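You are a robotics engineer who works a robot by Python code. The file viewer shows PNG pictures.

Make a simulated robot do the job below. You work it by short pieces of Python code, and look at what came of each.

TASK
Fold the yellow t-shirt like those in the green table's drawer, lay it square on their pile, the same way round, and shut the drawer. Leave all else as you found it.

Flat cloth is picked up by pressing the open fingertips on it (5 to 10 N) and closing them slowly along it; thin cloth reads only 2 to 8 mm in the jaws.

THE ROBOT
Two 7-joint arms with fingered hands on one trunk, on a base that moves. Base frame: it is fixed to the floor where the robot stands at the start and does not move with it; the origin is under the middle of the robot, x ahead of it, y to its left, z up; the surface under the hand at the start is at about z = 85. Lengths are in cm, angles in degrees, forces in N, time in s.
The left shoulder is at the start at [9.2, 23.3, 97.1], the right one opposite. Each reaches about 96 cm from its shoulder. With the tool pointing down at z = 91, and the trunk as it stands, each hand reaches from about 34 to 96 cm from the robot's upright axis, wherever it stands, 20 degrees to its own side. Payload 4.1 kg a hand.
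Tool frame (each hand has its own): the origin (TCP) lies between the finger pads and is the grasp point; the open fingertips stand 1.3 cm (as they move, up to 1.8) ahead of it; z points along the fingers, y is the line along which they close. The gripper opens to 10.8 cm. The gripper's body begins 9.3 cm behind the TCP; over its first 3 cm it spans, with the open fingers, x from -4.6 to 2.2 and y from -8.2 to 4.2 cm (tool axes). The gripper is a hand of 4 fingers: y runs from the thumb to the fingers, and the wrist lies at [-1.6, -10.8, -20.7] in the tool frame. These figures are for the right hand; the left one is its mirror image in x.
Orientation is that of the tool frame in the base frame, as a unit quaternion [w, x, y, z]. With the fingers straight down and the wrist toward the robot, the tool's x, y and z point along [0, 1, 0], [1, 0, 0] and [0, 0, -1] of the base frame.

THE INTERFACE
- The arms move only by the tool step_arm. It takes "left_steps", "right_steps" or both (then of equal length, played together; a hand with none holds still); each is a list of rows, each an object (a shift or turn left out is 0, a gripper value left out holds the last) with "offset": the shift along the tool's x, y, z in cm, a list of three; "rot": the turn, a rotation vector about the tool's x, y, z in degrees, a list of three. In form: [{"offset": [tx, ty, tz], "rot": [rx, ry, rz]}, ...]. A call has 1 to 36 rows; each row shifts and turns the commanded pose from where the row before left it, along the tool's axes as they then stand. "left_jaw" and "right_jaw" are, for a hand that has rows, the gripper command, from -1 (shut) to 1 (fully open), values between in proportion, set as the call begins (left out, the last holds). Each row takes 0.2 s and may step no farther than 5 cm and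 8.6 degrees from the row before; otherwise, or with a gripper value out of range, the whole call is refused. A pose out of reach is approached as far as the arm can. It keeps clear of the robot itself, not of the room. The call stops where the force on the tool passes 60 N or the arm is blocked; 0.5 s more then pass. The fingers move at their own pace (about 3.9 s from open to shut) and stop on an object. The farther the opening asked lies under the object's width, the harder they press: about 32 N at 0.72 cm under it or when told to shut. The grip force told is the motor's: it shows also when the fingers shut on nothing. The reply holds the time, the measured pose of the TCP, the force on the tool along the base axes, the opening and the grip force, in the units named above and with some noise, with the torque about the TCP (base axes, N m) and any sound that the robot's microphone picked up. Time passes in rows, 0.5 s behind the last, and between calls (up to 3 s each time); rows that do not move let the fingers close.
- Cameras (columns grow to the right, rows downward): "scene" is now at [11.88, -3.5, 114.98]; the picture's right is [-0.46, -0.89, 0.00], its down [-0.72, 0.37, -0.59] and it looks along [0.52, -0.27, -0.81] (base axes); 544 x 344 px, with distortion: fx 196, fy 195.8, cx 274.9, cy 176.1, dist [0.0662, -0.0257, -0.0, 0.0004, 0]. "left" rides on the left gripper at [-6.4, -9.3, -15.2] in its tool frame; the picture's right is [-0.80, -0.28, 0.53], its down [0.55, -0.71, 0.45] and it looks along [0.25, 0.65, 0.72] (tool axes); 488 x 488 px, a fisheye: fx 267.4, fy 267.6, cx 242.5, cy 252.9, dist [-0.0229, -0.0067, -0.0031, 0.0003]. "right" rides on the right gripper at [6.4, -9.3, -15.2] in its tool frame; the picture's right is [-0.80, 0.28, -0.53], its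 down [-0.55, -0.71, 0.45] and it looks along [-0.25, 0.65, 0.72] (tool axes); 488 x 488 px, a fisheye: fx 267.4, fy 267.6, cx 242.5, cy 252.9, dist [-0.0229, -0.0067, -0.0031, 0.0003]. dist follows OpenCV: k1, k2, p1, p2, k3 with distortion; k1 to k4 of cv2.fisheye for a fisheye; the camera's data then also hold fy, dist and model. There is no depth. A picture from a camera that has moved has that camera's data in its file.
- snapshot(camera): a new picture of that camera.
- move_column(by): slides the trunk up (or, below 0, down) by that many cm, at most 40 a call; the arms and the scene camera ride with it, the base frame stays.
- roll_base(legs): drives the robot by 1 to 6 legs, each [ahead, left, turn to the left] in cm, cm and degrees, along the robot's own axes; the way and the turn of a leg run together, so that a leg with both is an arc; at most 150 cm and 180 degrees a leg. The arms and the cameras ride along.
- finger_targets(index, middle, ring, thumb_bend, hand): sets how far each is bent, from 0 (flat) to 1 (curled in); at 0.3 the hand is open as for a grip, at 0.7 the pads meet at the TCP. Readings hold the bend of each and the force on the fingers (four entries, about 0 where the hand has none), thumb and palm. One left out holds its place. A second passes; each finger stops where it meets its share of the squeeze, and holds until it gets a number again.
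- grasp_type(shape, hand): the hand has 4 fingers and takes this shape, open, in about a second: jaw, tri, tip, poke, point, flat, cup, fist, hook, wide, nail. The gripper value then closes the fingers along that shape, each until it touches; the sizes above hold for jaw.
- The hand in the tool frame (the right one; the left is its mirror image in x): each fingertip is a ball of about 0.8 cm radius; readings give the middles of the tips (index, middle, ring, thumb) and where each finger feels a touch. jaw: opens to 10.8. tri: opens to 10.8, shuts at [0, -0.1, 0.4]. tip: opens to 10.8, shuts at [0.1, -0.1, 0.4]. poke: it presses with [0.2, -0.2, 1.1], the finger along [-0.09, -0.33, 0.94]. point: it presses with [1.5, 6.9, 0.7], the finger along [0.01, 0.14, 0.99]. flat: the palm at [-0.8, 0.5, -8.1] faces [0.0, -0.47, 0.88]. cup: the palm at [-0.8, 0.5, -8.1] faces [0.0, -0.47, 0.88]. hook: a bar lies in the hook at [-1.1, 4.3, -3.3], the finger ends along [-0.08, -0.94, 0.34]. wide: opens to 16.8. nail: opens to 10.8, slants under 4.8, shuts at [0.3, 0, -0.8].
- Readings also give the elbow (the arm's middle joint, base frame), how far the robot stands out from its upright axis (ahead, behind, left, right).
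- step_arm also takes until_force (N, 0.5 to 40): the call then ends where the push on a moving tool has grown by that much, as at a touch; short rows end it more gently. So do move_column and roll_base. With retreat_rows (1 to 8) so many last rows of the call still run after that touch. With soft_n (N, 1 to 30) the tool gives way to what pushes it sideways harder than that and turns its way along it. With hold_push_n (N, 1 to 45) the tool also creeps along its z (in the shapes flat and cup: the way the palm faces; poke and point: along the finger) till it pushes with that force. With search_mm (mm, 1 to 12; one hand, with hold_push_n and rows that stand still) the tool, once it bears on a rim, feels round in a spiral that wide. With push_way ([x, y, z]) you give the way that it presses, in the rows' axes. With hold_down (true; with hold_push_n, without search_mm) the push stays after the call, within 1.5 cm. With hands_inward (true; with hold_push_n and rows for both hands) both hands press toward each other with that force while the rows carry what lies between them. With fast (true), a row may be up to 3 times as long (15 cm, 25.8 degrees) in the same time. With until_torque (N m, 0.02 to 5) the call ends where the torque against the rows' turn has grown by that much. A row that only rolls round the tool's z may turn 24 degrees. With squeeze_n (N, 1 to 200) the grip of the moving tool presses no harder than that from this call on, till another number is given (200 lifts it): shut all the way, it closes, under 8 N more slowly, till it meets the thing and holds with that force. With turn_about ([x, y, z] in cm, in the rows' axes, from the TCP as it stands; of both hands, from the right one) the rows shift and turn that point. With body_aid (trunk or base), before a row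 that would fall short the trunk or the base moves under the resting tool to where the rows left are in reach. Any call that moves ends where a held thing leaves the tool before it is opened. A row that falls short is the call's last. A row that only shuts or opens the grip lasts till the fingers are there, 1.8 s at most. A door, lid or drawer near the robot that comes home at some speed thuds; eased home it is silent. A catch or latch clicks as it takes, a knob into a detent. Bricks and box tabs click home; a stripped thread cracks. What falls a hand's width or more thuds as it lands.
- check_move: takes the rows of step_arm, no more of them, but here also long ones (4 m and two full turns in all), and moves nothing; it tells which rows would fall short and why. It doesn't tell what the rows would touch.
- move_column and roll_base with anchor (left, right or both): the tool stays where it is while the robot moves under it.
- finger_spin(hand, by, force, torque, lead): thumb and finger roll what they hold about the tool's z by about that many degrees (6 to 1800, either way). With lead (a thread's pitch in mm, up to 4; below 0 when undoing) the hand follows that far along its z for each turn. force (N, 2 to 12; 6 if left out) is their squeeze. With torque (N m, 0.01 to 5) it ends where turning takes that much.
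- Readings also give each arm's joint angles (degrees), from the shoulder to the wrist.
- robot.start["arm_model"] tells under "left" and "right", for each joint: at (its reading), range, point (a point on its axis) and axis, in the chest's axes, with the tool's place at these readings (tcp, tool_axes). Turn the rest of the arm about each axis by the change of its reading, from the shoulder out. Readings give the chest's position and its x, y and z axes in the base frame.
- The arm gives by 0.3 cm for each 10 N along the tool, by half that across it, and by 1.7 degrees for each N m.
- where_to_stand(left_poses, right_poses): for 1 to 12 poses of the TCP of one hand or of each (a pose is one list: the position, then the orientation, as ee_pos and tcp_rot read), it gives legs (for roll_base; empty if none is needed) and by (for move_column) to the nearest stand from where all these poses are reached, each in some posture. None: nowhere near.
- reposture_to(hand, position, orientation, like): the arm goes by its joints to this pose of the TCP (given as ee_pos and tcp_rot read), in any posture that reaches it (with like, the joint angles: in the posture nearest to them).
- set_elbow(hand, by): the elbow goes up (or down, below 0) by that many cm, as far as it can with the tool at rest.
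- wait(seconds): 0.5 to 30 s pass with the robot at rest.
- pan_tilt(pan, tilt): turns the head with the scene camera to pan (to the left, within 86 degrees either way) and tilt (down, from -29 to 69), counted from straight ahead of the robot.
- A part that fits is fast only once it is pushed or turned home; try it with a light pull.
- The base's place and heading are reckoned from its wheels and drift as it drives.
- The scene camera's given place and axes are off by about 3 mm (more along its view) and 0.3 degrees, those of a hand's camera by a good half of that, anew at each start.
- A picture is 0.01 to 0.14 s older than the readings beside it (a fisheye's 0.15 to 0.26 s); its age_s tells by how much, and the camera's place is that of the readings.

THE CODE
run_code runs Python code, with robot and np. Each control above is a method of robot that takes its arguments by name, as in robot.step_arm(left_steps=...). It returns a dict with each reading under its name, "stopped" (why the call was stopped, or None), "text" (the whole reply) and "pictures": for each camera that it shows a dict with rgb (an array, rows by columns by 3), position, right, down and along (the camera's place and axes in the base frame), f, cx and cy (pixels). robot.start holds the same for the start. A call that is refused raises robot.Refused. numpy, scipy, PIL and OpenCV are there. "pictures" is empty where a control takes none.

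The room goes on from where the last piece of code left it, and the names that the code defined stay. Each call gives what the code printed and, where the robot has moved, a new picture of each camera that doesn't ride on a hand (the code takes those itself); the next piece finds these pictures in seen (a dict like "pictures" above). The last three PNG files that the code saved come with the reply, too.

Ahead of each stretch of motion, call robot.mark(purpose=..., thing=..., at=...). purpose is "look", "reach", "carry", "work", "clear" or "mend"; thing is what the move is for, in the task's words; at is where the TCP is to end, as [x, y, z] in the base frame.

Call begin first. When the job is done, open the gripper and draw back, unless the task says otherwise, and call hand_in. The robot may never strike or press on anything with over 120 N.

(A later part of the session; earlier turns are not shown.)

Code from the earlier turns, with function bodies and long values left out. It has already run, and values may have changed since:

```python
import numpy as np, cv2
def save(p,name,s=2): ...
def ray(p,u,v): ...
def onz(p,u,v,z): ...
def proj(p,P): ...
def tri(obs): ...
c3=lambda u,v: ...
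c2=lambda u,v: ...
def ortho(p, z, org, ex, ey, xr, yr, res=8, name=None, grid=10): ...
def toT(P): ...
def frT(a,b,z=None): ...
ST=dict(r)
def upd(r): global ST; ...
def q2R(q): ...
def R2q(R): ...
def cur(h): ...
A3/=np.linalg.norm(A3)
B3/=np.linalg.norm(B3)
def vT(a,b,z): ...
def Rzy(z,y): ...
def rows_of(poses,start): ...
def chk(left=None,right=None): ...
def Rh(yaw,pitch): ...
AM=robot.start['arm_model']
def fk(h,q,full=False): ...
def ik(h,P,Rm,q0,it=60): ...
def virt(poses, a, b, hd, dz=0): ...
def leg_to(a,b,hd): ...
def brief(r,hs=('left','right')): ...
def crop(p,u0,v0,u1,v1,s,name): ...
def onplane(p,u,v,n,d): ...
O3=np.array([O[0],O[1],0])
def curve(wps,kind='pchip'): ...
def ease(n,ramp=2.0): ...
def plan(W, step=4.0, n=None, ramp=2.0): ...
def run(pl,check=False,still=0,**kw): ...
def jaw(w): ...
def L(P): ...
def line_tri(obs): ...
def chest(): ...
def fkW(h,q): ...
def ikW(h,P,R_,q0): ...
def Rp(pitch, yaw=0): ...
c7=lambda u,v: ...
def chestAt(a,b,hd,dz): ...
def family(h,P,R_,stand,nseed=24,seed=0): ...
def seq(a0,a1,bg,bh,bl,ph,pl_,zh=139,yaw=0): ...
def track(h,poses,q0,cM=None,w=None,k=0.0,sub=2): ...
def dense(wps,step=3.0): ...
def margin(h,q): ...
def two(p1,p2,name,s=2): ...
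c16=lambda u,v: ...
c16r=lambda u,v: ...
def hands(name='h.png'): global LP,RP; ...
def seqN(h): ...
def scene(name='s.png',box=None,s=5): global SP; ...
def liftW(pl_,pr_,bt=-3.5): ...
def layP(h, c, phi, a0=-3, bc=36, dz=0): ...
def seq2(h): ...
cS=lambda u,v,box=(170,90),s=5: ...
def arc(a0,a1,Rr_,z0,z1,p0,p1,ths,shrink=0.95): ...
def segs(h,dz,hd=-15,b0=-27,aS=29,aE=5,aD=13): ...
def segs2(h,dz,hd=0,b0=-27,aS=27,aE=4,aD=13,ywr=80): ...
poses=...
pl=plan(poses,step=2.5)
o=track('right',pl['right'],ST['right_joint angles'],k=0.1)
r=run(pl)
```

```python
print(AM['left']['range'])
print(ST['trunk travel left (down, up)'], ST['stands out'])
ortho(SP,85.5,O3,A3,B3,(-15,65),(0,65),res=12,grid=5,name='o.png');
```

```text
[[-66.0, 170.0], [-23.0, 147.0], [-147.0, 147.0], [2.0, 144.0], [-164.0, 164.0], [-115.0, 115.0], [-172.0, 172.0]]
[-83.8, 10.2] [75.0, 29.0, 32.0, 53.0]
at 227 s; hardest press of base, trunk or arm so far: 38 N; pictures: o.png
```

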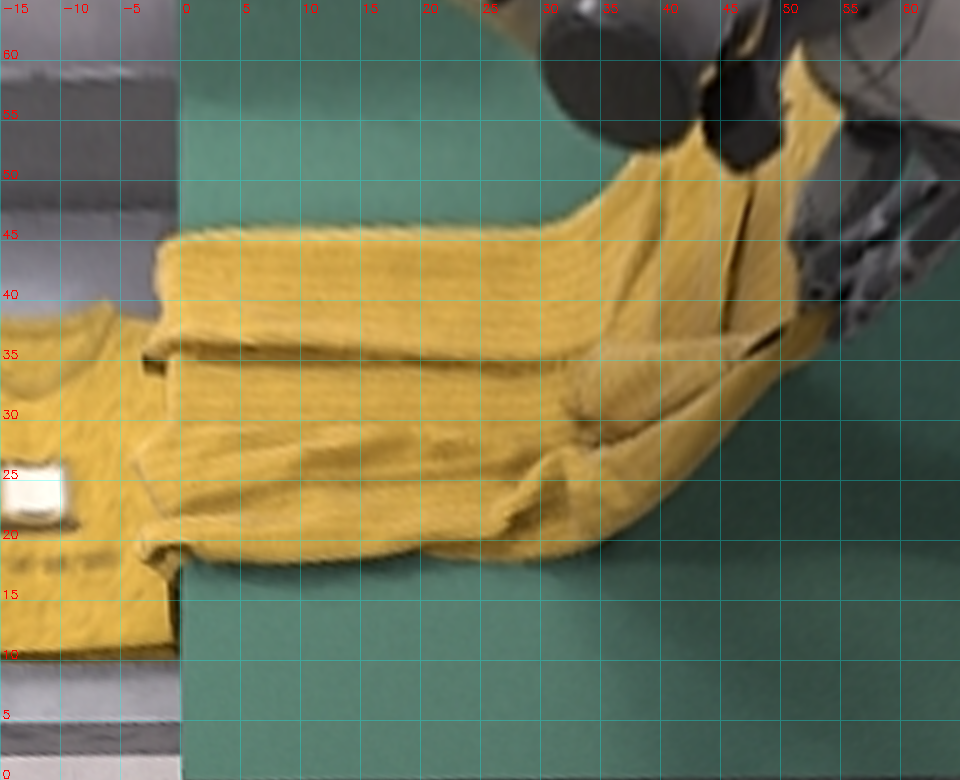

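```python
def simseq(h,wps,base,dz,q0,step=3.0,show=None):
    ps=dense(wps,step); o=track(h,ps,q0,cM=chestAt(*base,dz),k=0.1)
    return ps,o
for ba in (3,-2,-6):
  for bb in (-26.5,):
    sh=ba-22.6; sb=bb+25.2
    print('== base',ba,bb)
    for h,b1,b2,yw,pt in (('left',20.1,23,-90,25),('right',43.3,41,88,-25)):
        P0,R0=cur(h); T0=toT(P0)
        w=[(frT(T0[0]+sh,T0[1]+sb,T0[2]),R0),(frT(8,b1,106),Rp(pt*0.5,yw)),(frT(0,b1,96),Rp(pt*0.9,yw)),(frT(-2.8,b1,88.5),Rp(pt,yw))]
        ps,o=simseq(h,w,(ba,bb,0),38.1,ST[h+'_joint angles'])
        print(h,'down',np.round(o[-1][0]),'err',round(max(x[1] for x in o),2),'min margin',min(margin(h,x[0]) for x in o),toT(o[-1][2][3]))
        q=o[-1][0]
        if h=='left': w2=[w[-1],(frT(-8,b1,94),Rp(0,-45)),(frT(-10,b2,94),Rp(-20,20)),(frT(-10,b2,88),Rp(-55,75)),(frT(-7,b2,83),Rp(-78,90)),(frT(1,b2,84),Rp(-80,90))]
        else: w2=[w[-1],(frT(-9,b1,90),Rp(-50,90)),(frT(-7,b2,83),Rp(-78,90)),(frT(1,b2,84),Rp(-80,90))]
        ps,o=simseq(h,w2,(ba,bb,0),38.1,q)
        print(h,'regr',np.round(o[-1][0]),'err',round(max(x[1] for x in o),2),'min margin',min(margin(h,x[0]) for x in o),toT(o[-1][2][3]))
```

```text
== base 3 -26.5
left down [ 44.  54. -74. 113. 110. -23. -60.] err 0.0 min margin (15, 4) [-47.2   5.1 118.1]
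left regr [ 14.  28. -39. 106.  62. -67. 131.] err 0.0 min margin (8, 6) [-36.5  -7.1 100.1]
right down [ 71.   1. -69.  38.  78. -69. -41.] err 0.0 min margin (23, 2) [ 16.5  17.  120.7]
right regr [  73.  -12. -111.   15.   90.  -87.  -48.] err 18.43 min margin (11, 2) [  9.5  13.2 118.6]
== base -2 -26.5
left down [  69.   47. -113.  113.   74.   11.  -15.] err 0.0 min margin (19, 4) [-45.4  14.4 126.2]
left regr [ 14.  20. -38. 104.  55. -70. 133.] err 0.0 min margin (3, 6) [-36.4  -7.2  98.1]
right down [ 68.  10. -68.  51.  75. -70. -37.] err 0.0 min margin (28, 6) [ 18.1  17.8 119.5]
right regr [  85.   -4. -104.   28.   99.  -88.  -41.] err 17.89 min margin (18, 2) [  6.4  17.1 126.6]
== base -6 -26.5
left down [  59.   44. -100.  111.   64.    0.   -9.] err 0.0 min margin (22, 4) [-49.1  12.7 120.7]
left regr [ 14.  14. -39. 101.  51. -71. 134.] err 0.0 min margin (1, 6) [-36.8  -6.9  97.2]
right down [ 65.  16. -67.  58.  75. -71. -37.] err 0.0 min margin (28, 6) [ 18.2  17.8 119. ]
right regr [  73.  -12. -119.   17.   85.  -91.  -45.] err 12.04 min margin (11, 2) [  0.8  13.  117.9]
at 227 s; hardest press of base, trunk or arm so far: 38 N; pictures: none, as the robot has not moved
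```

```python
lg=leg_to(-3,-26.0,0); print(lg)
Pl=cur('left')[0]+vT(-25.6,-0.8,0)
robot.mark(purpose='work',thing='fold the yellow t-shirt in half',at=L(Pl))
r=upd(robot.roll_base(legs=[lg])); brief(r)
hands()
scene(box=(120,40,440,300),s=3)
```

```text
[-0.8629963691313931, 25.64029626960826, 0.1187310226410574]
t 232.6 stopped stopped in leg 1: the robot was blocked (the scanner: something stands in the base's way); the commanded pose is now the measured one
left T [ 34.8  19.8 111. ] F [0.9, -2.2, 0.3] w 0.0 g 31.5 ff [0.0, 0.1, 0.0, 0.0, 0.0, 0.0] q [90.8, 24.8, -83.9, 115.8, 71.9, -44.5, 26.5] elb [-10.2  22.4 136.6]
right T [ 34.7  43.  110.9] F [-1.6, 0.8, 0.5] w 0.0 g 31.9 ff [0.0, 0.0, 0.0, 0.0, 0.1, 0.0] q [60.8, 46.9, -39.8, 89.6, 92.8, -86.9, -39.2] elb [ 59.   14.9 125.3]
base T [ 14.6 -25.1] 0.2 chest z 133.03 {}
at 233 s; hardest press of base, trunk or arm so far: 38 N; pictures: scene, h.png, s.png
```

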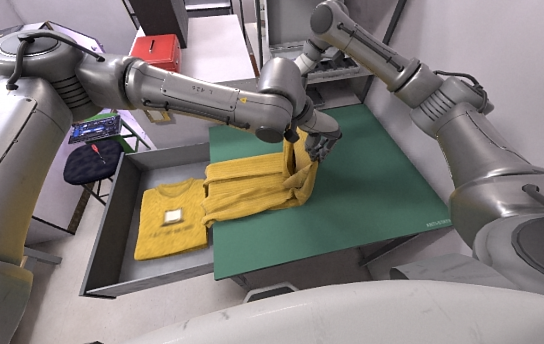

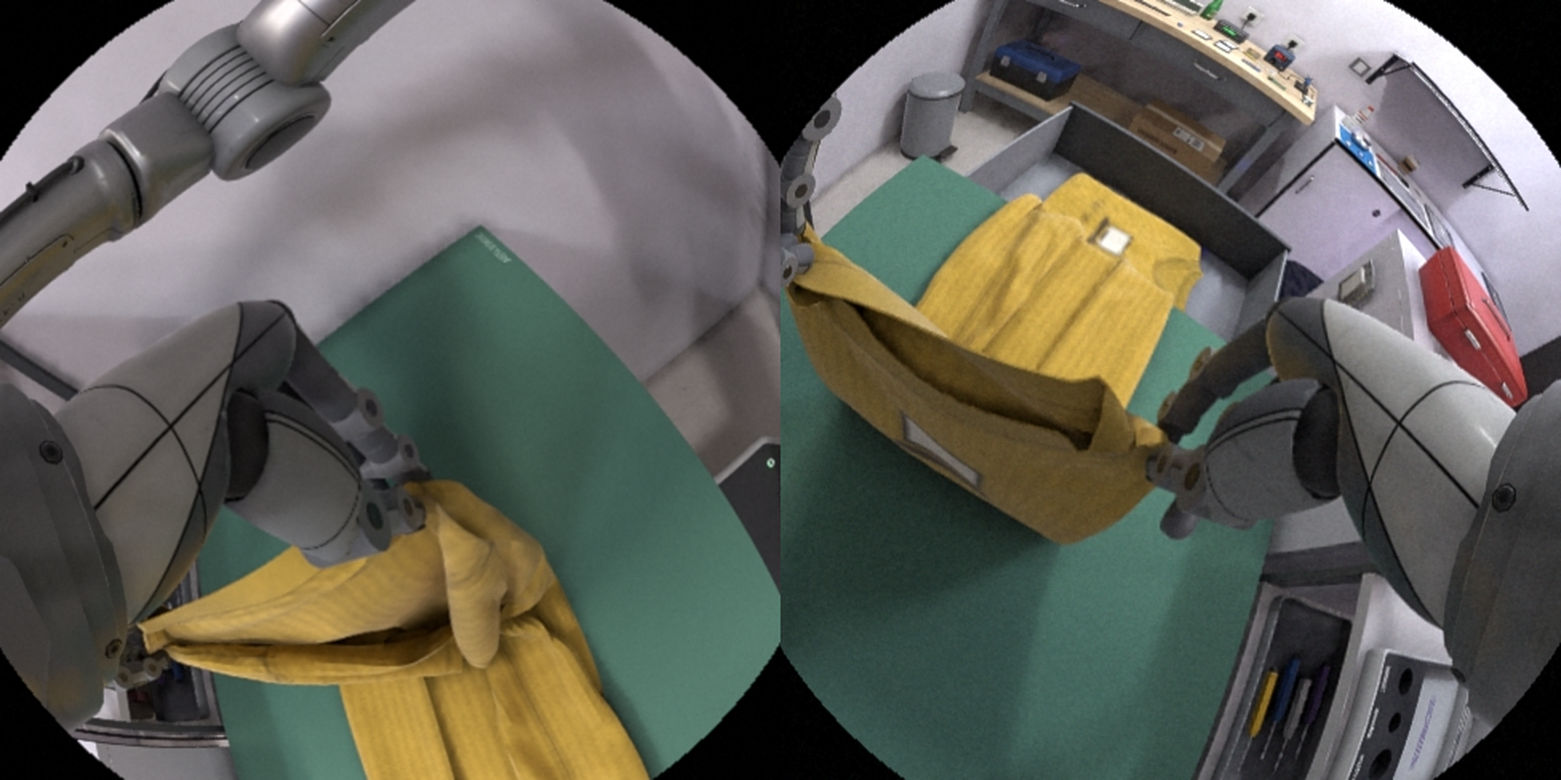

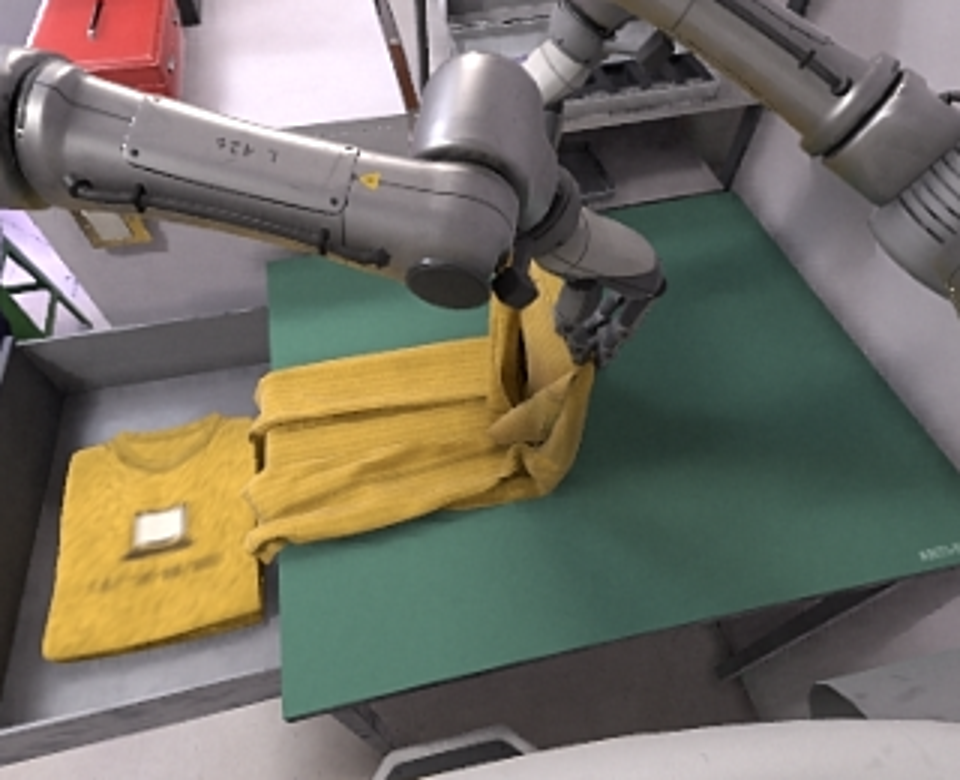

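```python
def rep(tag,h,o): print('  ',h,tag,np.round(o[-1][0]),'err',round(max(x[1] for x in o),2),'min margin',min(margin(h,x[0]) for x in o),'elb',toT(o[-1][2][3]))
def moveseq(h,q0,pose0,pose1,b0,b1,dz0,dz1,n=8):
    q=q0
    for i in range(1,n+1):
        f=i/n; bs=[b0[k]+(b1[k]-b0[k])*f for k in range(3)]
        o=track(h,[pose0],q,cM=chestAt(*bs,dz0+(dz1-dz0)*f),k=0.1); q=o[-1][0]
    return o
for ba,bb,dz2 in ((-17,-28.8,15),(-17,-28.8,25),(-17,-23,25),(-12,-28.8,15),(-21,-28.8,15)):
    print('== base',ba,bb,dz2)
    for h,b1,b2,yw,pt in (('left',20.3,23,-90,25),('right',43.5,41,88,-25)):
        P0,R0=cur(h); T0=toT(P0)
        o=moveseq(h,ST[h+'_joint angles'],(P0,R0),None,(14.6,-25.1,0),(ba+21,-28.8,0),38.1,38.1); rep('anch',h,o)
        w=[(frT(T0[0]-21,T0[1],T0[2]),R0),(frT(6,b1,105),Rp(pt*0.5,yw)),(frT(0,b1,96),Rp(pt*0.9,yw)),(frT(-2.8,b1,88.5),Rp(pt,yw))]
        ps,o=simseq(h,w,(ba,-28.8,0),38.1,o[-1][0]); rep('down',h,o)
        o=moveseq(h,o[-1][0],w[-1],None,(ba,-28.8,0),(ba,bb,0),38.1,dz2); rep('col',h,o)
        if h=='left': w2=[w[-1],(frT(-8,b1,94),Rp(0,-45)),(frT(-10,b2,94),Rp(-20,20)),(frT(-10,b2,88),Rp(-55,75)),(frT(-7,b2,83),Rp(-78,90)),(frT(1,b2,84),Rp(-80,90))]
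        else: w2=[w[-1],(frT(-9,b1,90),Rp(-50,90)),(frT(-7,b2,83),Rp(-78,90)),(frT(1,b2,84),Rp(-80,90))]
        ps,o=simseq(h,w2,(ba,bb,0),dz2,o[-1][0]); rep('regr',h,o)
```

```text
== base -17 -28.8 15
   left anch [ 91.   8. -79.  91.  81. -48.  13.] err 0.0 min margin (31, 2) elb [-10.1  17.8 134.1]
   left down [ 57.  30. -90. 100.  66. -10.  -9.] err 0.0 min margin (31, 2) elb [-51.6  11.9 115.5]
   left col [ 67.  38. -71. 121.  68. -30.   7.] err 0.0 min margin (23, 4) elb [-54.9  14.6 101.6]
   left regr [ 45.  18. -51. 115.  59. -74. 171.] err 0.36 min margin (1, 7) elb [-46.7   8.4  85.6]
   right anch [ 65.  51. -43.  71.  99. -89. -57.] err 0.0 min margin (26, 6) elb [ 49.8  11.1 128.6]
   right down [ 63.  24. -65.  57.  78. -72. -47.] err 0.0 min margin (26, 6) elb [ 13.3  15.1 119.5]
   right col [ 77.  36. -60.  74.  89. -88. -37.] err 0.0 min margin (26, 6) elb [ 17.9  17.  108.5]
   right regr [  85.   18.  -96.   63.   76. -106.  -29.] err 0.0 min margin (9, 6) elb [  5.1  18.7 108.1]
== base -17 -28.8 25
   left anch [ 91.   8. -79.  91.  81. -48.  13.] err 0.0 min margin (31, 2) elb [-10.1  17.8 134.1]
   left down [ 57.  30. -90. 100.  66. -10.  -9.] err 0.0 min margin (31, 2) elb [-51.6  11.9 115.5]
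   left col [ 59.  35. -77. 115.  64. -25.   0.] err 0.0 min margin (29, 4) elb [-54.3  12.7 105.8]
   left regr [ 38.  17. -56. 106.  55. -65. 164.] err 0.0 min margin (7, 7) elb [-46.9   4.8  92. ]
   right anch [ 65.  51. -43.  71.  99. -89. -57.] err 0.0 min margin (26, 6) elb [ 49.8  11.1 128.6]
   right down [ 63.  24. -65.  57.  78. -72. -47.] err 0.0 min margin (26, 6) elb [ 13.3  15.1 119.5]
   right col [ 70.  33. -62.  71.  83. -82. -39.] err 0.0 min margin (33, 6) elb [ 17.1  16.3 112.9]
   right regr [ 77.  10. -98.  48.  71. -98. -33.] err 0.94 min margin (16, 2) elb [  1.6  16.9 110.8]
== base -17 -23 25
   left anch [ 91.   8. -79.  91.  81. -48.  13.] err 0.0 min margin (31, 2) elb [-10.1  17.8 134.1]
   left down [ 57.  30. -90. 100.  66. -10.  -9.] err 0.0 min margin (31, 2) elb [-51.6  11.9 115.5]
   left col [ 50.  33. -73. 123.  50. -33.   8.] err 0.0 min margin (21, 4) elb [-54.9  15.3 100.7]
   left regr [ 31.  16. -57. 115.  47. -71. 168.] err 0.0 min margin (1, 7) elb [-46.7   6.3  88.7]
   right anch [ 65.  51. -43.  71.  99. -89. -57.] err 0.0 min margin (26, 6) elb [ 49.8  11.1 128.6]
   right down [ 63.  24. -65.  57.  78. -72. -47.] err 0.0 min margin (26, 6) elb [ 13.3  15.1 119.5]
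   right col [ 67.  40. -63.  89.  82. -81. -29.] err 0.0 min margin (33, 6) elb [ 22.   20.1 112.3]
   right regr [  78.   19. -100.   72.   74. -101.  -18.] err 0.0 min margin (13, 6) elb [  7.   23.7 113.3]
== base -12 -28.8 15
   left anch [ 90.  16. -79. 100.  79. -48.  15.] err 0.0 min margin (38, 2) elb [-10.2  18.7 134.3]
   left down [ 58.  36. -93. 105.  76.  -7. -18.] err 0.0 min margin (31, 4) elb [-50.4  11.8 118.1]
   left col [ 66.  46. -72. 125.  75. -28.   2.] err 0.0 min margin (18, 4) elb [-54.5  12.7 103.5]
   left regr [ 48.  30. -55. 120.  65. -66. 171.] err 0.3 min margin (1, 7) elb [-48.4   9.3  89.4]
   right anch [ 65.  48. -44.  75.  98. -86. -52.] err 0.0 min margin (28, 6) elb [ 53.3  12.1 128.2]
   right down [ 65.  19. -66.  53.  78. -71. -45.] err 0.0 min margin (28, 6) elb [ 14.4  15.7 119.7]
   right col [ 79.  31. -60.  71.  88. -88. -34.] err 0.0 min margin (27, 6) elb [ 19.2  17.9 108.6]
   right regr [  87.   10.  -97.   53.   79. -106.  -31.] err 0.37 min margin (9, 6) elb [  4.6  18.  107.6]
== base -21 -28.8 15
   left anch [ 93.   2. -78.  82.  83. -48.  10.] err 0.0 min margin (24, 2) elb [-10.   16.5 134. ]
   left down [ 56.  24. -89.  96.  62. -11.  -5.] err 0.0 min margin (24, 2) elb [-52.2  12.2 114.3]
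   left col [ 68.  32. -71. 117.  65. -32.  10.] err 0.0 min margin (27, 4) elb [-55.   15.6 100.5]
   left regr [ 45.  11. -50. 110.  55. -77. 171.] err 0.45 min margin (1, 7) elb [-45.8   7.9  84.4]
   right anch [ 64.  53. -42.  67. 100. -90. -62.] err 0.0 min margin (24, 6) elb [ 46.7  10.5 129.1]
   right down [ 62.  28. -64.  59.  78. -73. -50.] err 0.0 min margin (24, 6) elb [ 12.   14.4 119.5]
   right col [ 76.  40. -59.  75.  90. -89. -39.] err 0.0 min margin (26, 6) elb [ 16.5  16.  108.5]
   right regr [  85.   24.  -97.   68.   76. -104.  -29.] err 0.0 min margin (10, 6) elb [  4.7  18.7 109. ]
at 233 s; hardest press of base, trunk or arm so far: 38 N; pictures: none, as the robot has not moved
```

```python
robot.mark(purpose='mend',thing='base clear of the table leg, t-shirt held still',at=L(cur('left')[0]))
r=upd(robot.roll_base(legs=[leg_to(14.4,-28.9,0)],anchor='both')); brief(r)
if not r['stopped']:
    x,y,th=ST['robot x, y, heading']; bT=toT([x,y])
    robot.mark(purpose='work',thing='fold the yellow t-shirt in half',at=L(cur('left')[0]+vT(-19.5,0,0)))
    r=upd(robot.roll_base(legs=[leg_to(bT[0]-19.5,bT[1],0)])); brief(r)
hands()
scene(box=(120,40,440,300),s=3)
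```

```text
t 234.7 stopped None
left T [ 34.7  20.  111. ] F [2.5, 0.3, 2.3] w 0.0 g 32.0 ff [0.1, 0.1, 0.0, 0.0, 0.0, 0.1] q [91.3, 24.7, -83.3, 109.5, 78.8, -43.4, 17.7] elb [-10.2  18.8 136.9]
right T [ 34.6  43.2 110.8] F [-1.2, 0.6, -0.4] w 0.0 g 31.9 ff [0.0, 0.0, 0.0, 0.1, 0.1, 0.1] q [64.8, 42.8, -40.7, 78.1, 92.1, -88.0, -45.2] elb [ 55.9  13.1 126.3]
base T [ 14.6 -28.6] -0.3 chest z 133.02 {}
t 237.1 stopped None
left T [ 14.8  20.1 111. ] F [0.3, -2.4, 0.9] w 0.0 g 32.1 ff [0.0, 0.1, 0.0, 0.0, 0.0, 0.0] q [91.3, 24.7, -83.3, 109.5, 78.8, -43.4, 17.7] elb [-30.1  18.4 136.9]
right T [ 14.4  43.3 110.9] F [-0.5, 0.4, -1.0] w 0.0 g 32.3 ff [0.1, 0.0, 0.0, 0.1, 0.0, 0.0] q [64.8, 42.8, -40.7, 78.2, 92.2, -88.0, -45.2] elb [ 36.1  13.4 126.3]
base T [ -5.2 -28.8] 0.6 chest z 133.02 {}
at 237 s; hardest press of base, trunk or arm so far: 38 N; pictures: scene, h.png, s.png
```

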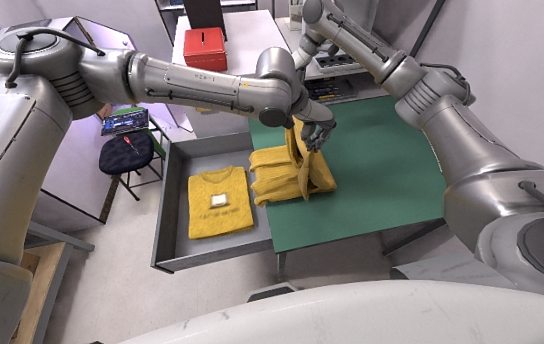

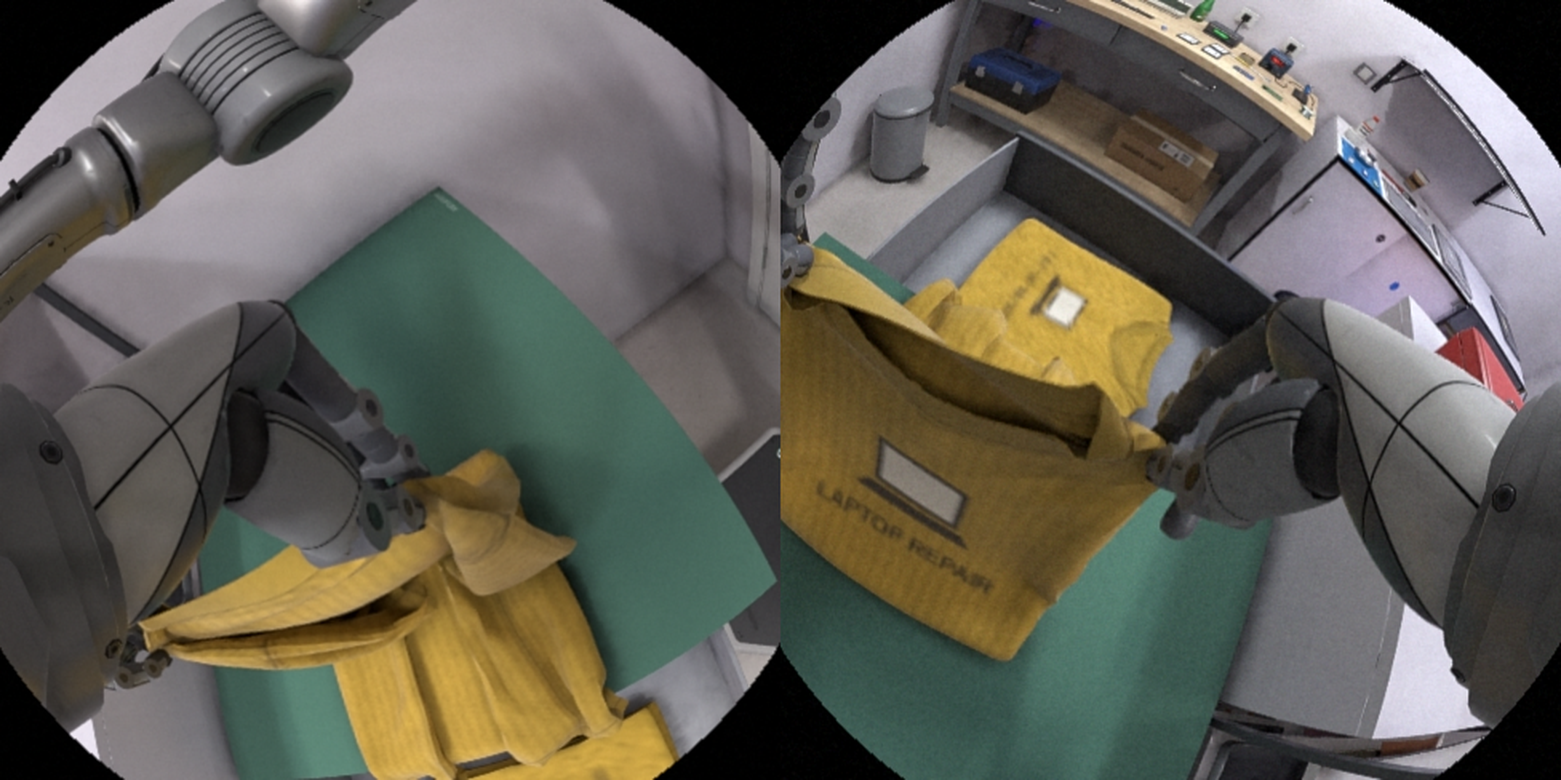

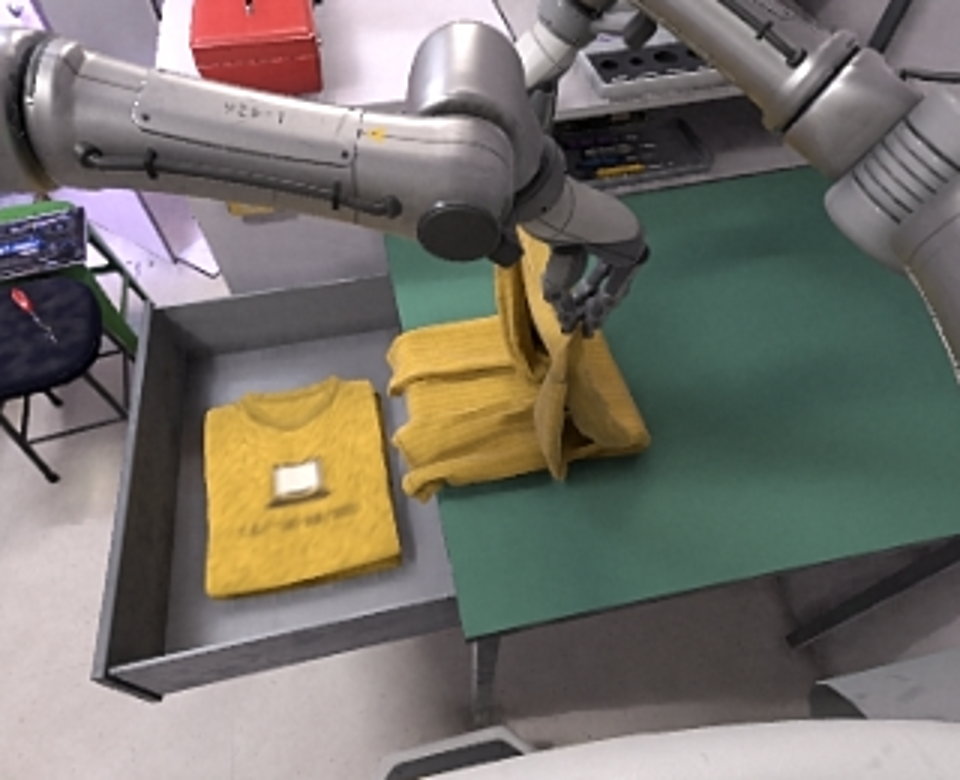

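```python
bx=(240,100,360,220); crop(SP,*bx,9,'a.png'); crop(LP,150,230,430,488,4,'b.png')
print(toT(SP['position']),toT(LP['position']),toT(RP['position']))
```

```text
[ -3.3 -16.1 152.9] [  5.7  13.5 126.2] [ 21.4  36.8 127.3]
at 237 s; hardest press of base, trunk or arm so far: 38 N; pictures: a.png, b.png
```

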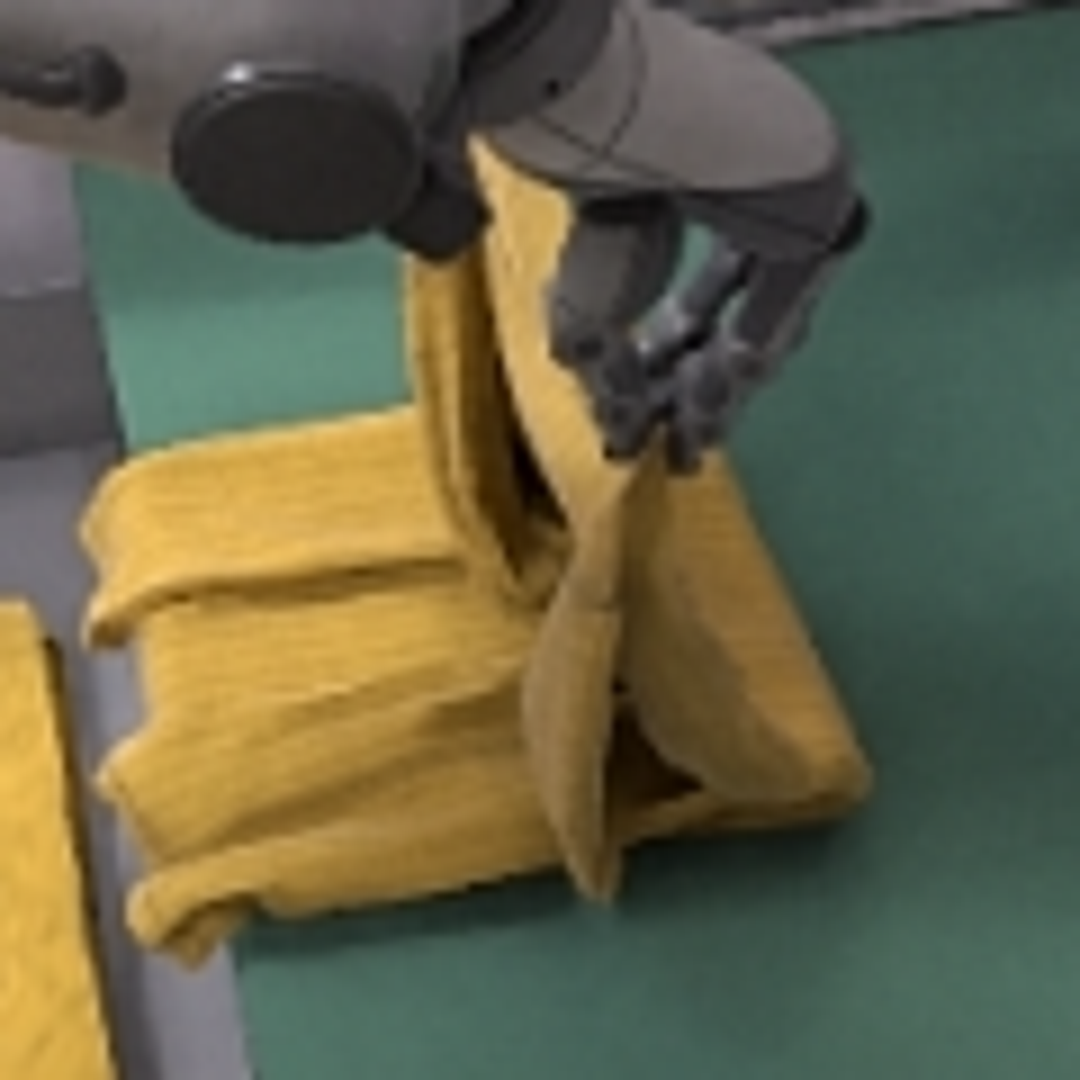

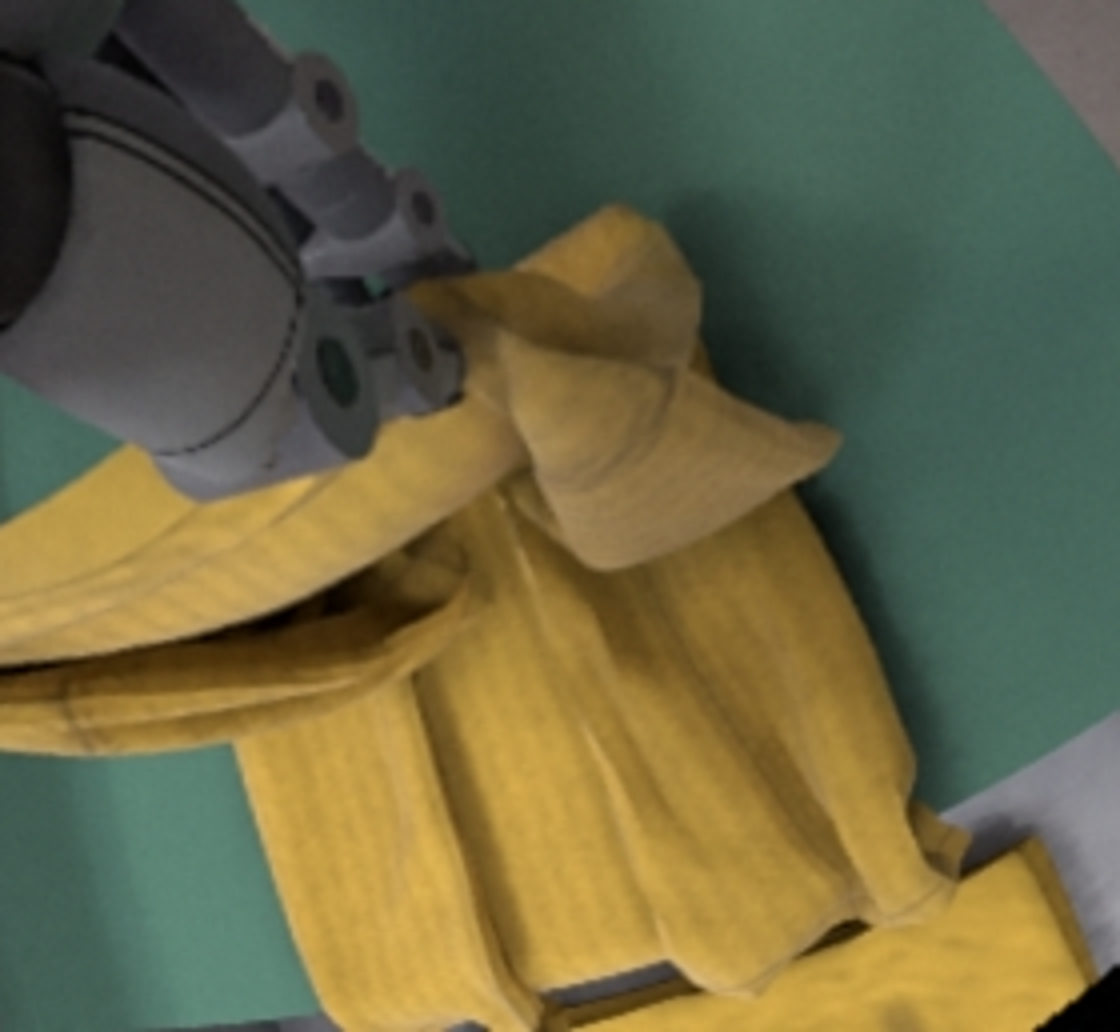

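```python
s_=lambda u,v:cS(u,v,bx,9); l_=lambda u,v:cS(u,v,(150,230),4)
for nm,a_,b_ in (('tip',(600,902),(840,440)),('bulge',(525,700),(600,567)),('seam',(618,605),(675,372)),('fold corner',(870,775),(615,207)),('hem corner',(190,965),(968,840)),('far sleeve tip',(530,600),(465,570)),('hem near flap',(100,780),(745,992))):
    X,e=tri([(SP,*s_(*a_)),(LP,*l_(*b_))]); print(nm,toT(X),e)
print('fold far corner',toT(onz(RP,*c16r(1010,658),86)))
hands('h.png'); scene(box=bx,s=9)
```

```text
tip [14.6 15.4 87.3] [0.39, 0.39]
bulge [14.3 25.3 88.2] [0.13, 0.13]
seam [ 13.3  16.8 106.3] [0.24, 0.24]
fold corner [28.1 19.  87.1] [0.26, 0.26]
hem corner [-2.2 17.6 84.1] [0.09, 0.09]
far sleeve tip [16.1 30.  89. ] [0.16, 0.16]
hem near flap [-4.7 27.5 84.2] [0.04, 0.04]
fold far corner [27.1 45.6 86. ]
at 237 s; hardest press of base, trunk or arm so far: 38 N; pictures: h.png, s.png
```

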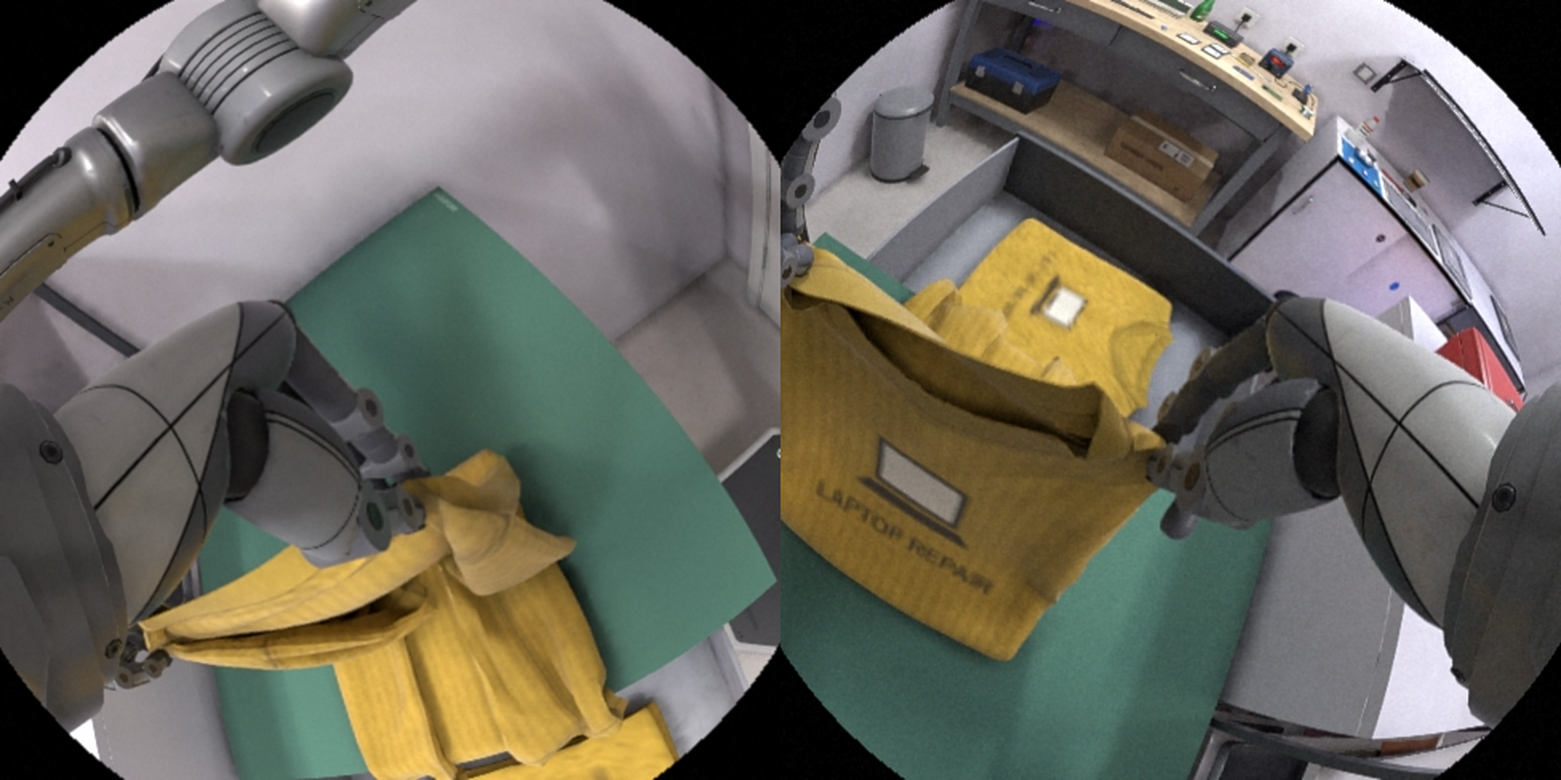

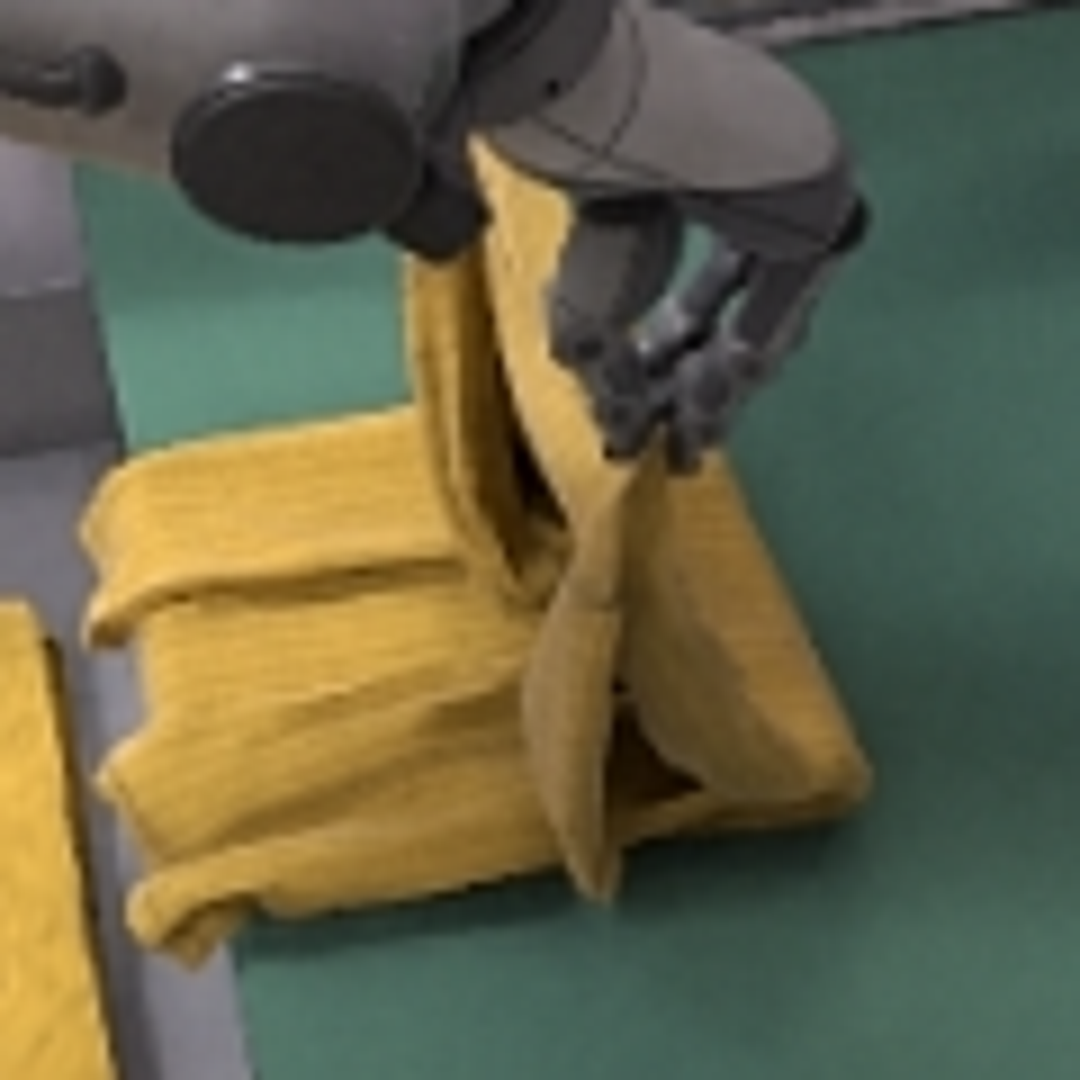

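```python
W={'left':[(frT(16.8,24.5,111.3),Rp(0,-90)),(frT(18.0,27.0,110.3),Rp(2,-90)),(frT(16.5,27.3,106.5),Rp(5,-90))],
   'right':[(frT(16.4,44.0,111.0),Rp(-8,88)),(frT(17.6,44.4,110.0),Rp(-9,88)),(frT(16.2,44.4,106.5),Rp(-10,88))]}
pl=plan(W,step=1.2)
print(len(pl['left']),run(pl,check=True).split('\n')[0])
robot.mark(purpose='mend',thing='near sleeve of the yellow t-shirt, back inside the fold',at=L(W['left'][-1][0]))
r=run(pl); brief(r)
hands('h.png'); scene(box=bx,s=9)
```

```text
14 every row is in reach
t 240.7 stopped None
left T [ 16.6  27.3 106.5] F [0.6, -2.4, 2.0] w 0.0 g 32.1 ff [0.0, 0.1, 0.0, 0.0, 0.0, 0.0] q [85.8, 20.5, -82.5, 94.0, 86.3, -38.5, -0.5] elb [-28.6  18.4 132.3]
right T [ 16.3  44.4 106.5] F [-1.1, 0.1, 0.8] w 0.0 g 32.0 ff [0.0, 0.1, 0.1, 0.0, 0.0, 0.0] q [63.0, 41.4, -42.2, 73.9, 89.2, -86.4, -49.9] elb [ 35.6  13.3 124.6]
base T [ -5.2 -28.8] 0.5 chest z 132.92 {}
at 241 s; hardest press of base, trunk or arm so far: 38 N; pictures: scene, h.png, s.png
```

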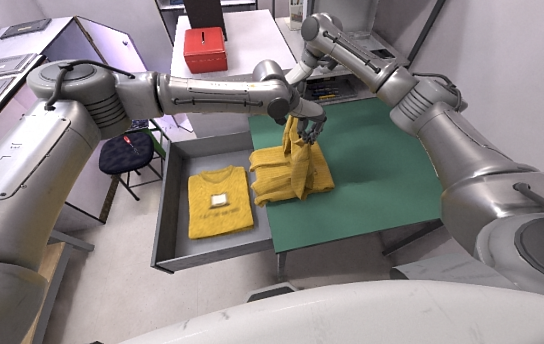

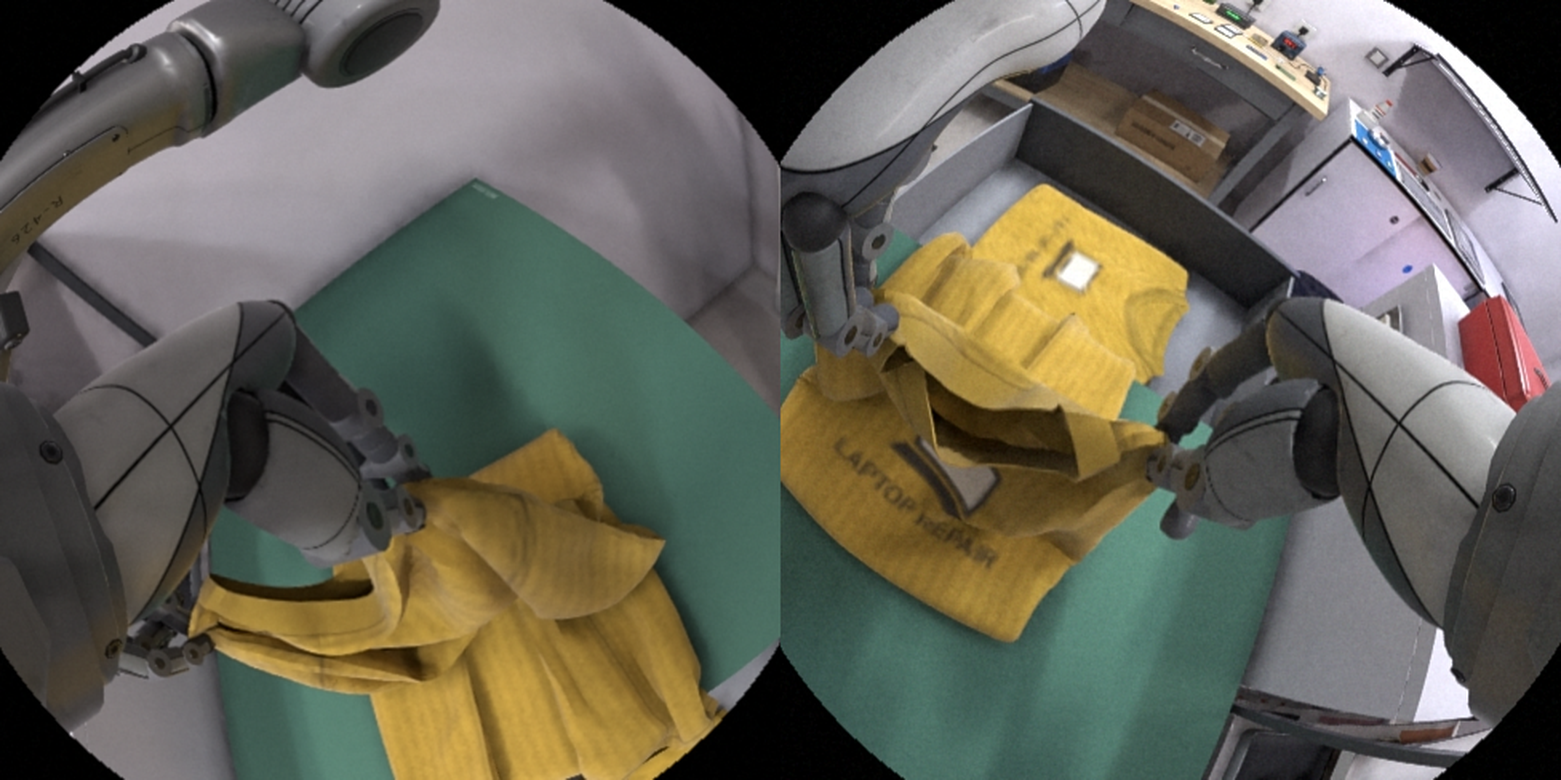

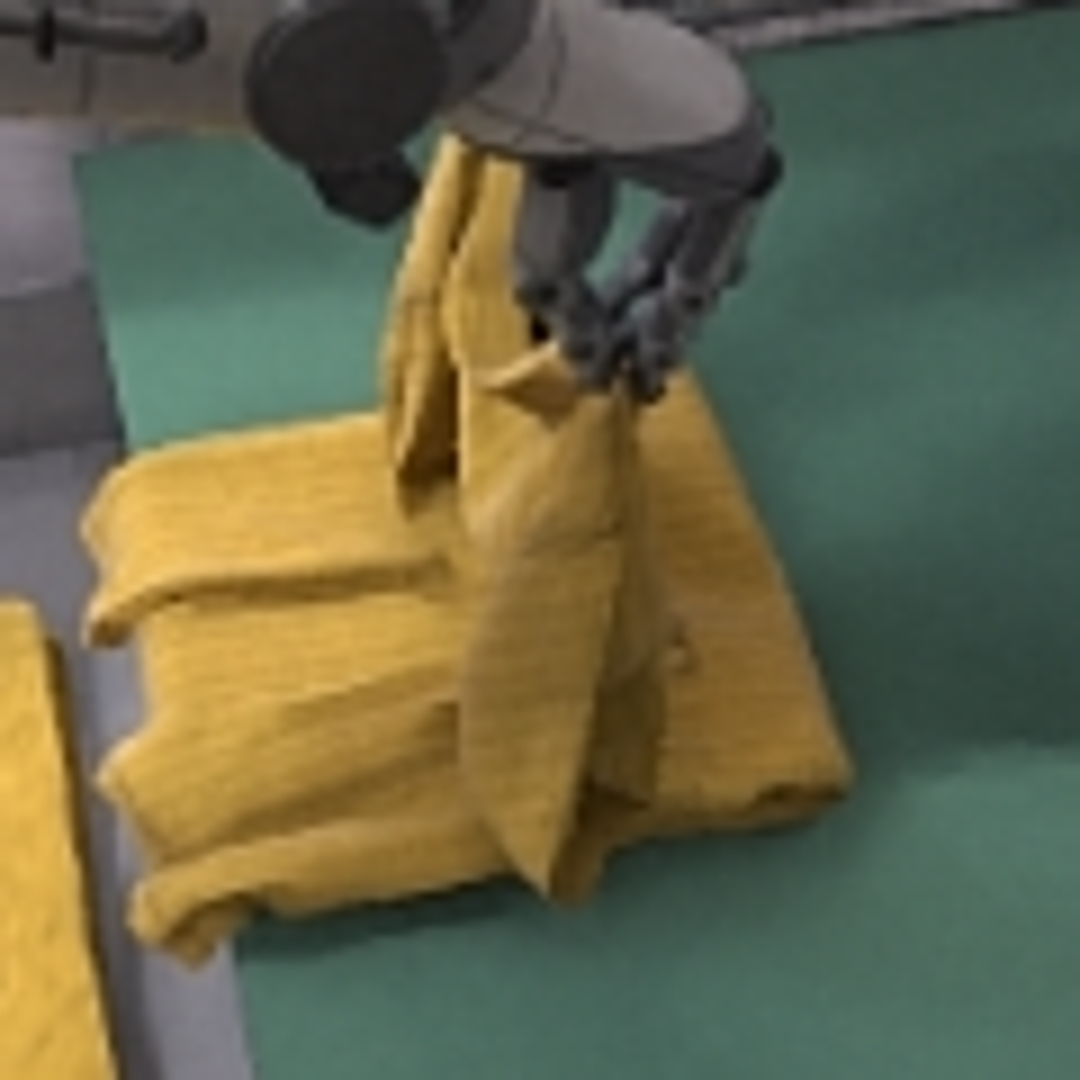

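```python
crop(LP,220,240,460,460,5,'b.png')
l_=lambda u,v:c16(u,v)
for nm,a_,b_ in (('tip',(548,890),(664,542)),('bulge',(462,740),(555,617)),('tip2',(590,895),(655,530)),('fold corner',(850,778),(555,430)),('seam',(618,535),(538,520)),('side',(652,800),(603,495))):
    X,e=tri([(SP,*s_(*a_)),(LP,*l_(*b_))]); print(nm,toT(X),e)
print('fold far corner',toT(onz(RP,*c16r(1015,640),86)))
ortho(SP,85.8,O3,A3,B3,(-10,40),(8,52),res=20,grid=5,name='o.png');
```

```text
tip [12.7 16.3 87.4] [0.24, 0.24]
bulge [12.5 27.1 82.7] [0.17, 0.17]
tip2 [14.4 16.2 86.3] [0.46, 0.46]
fold corner [27.1 19.1 87.1] [0.25, 0.25]
seam [ 15.   22.9 101.7] [0.91, 0.91]
side [18.  18.7 89.2] [0.07, 0.07]
fold far corner [27.2 45.7 86. ]
at 241 s; hardest press of base, trunk or arm so far: 38 N; pictures: b.png, o.png
```

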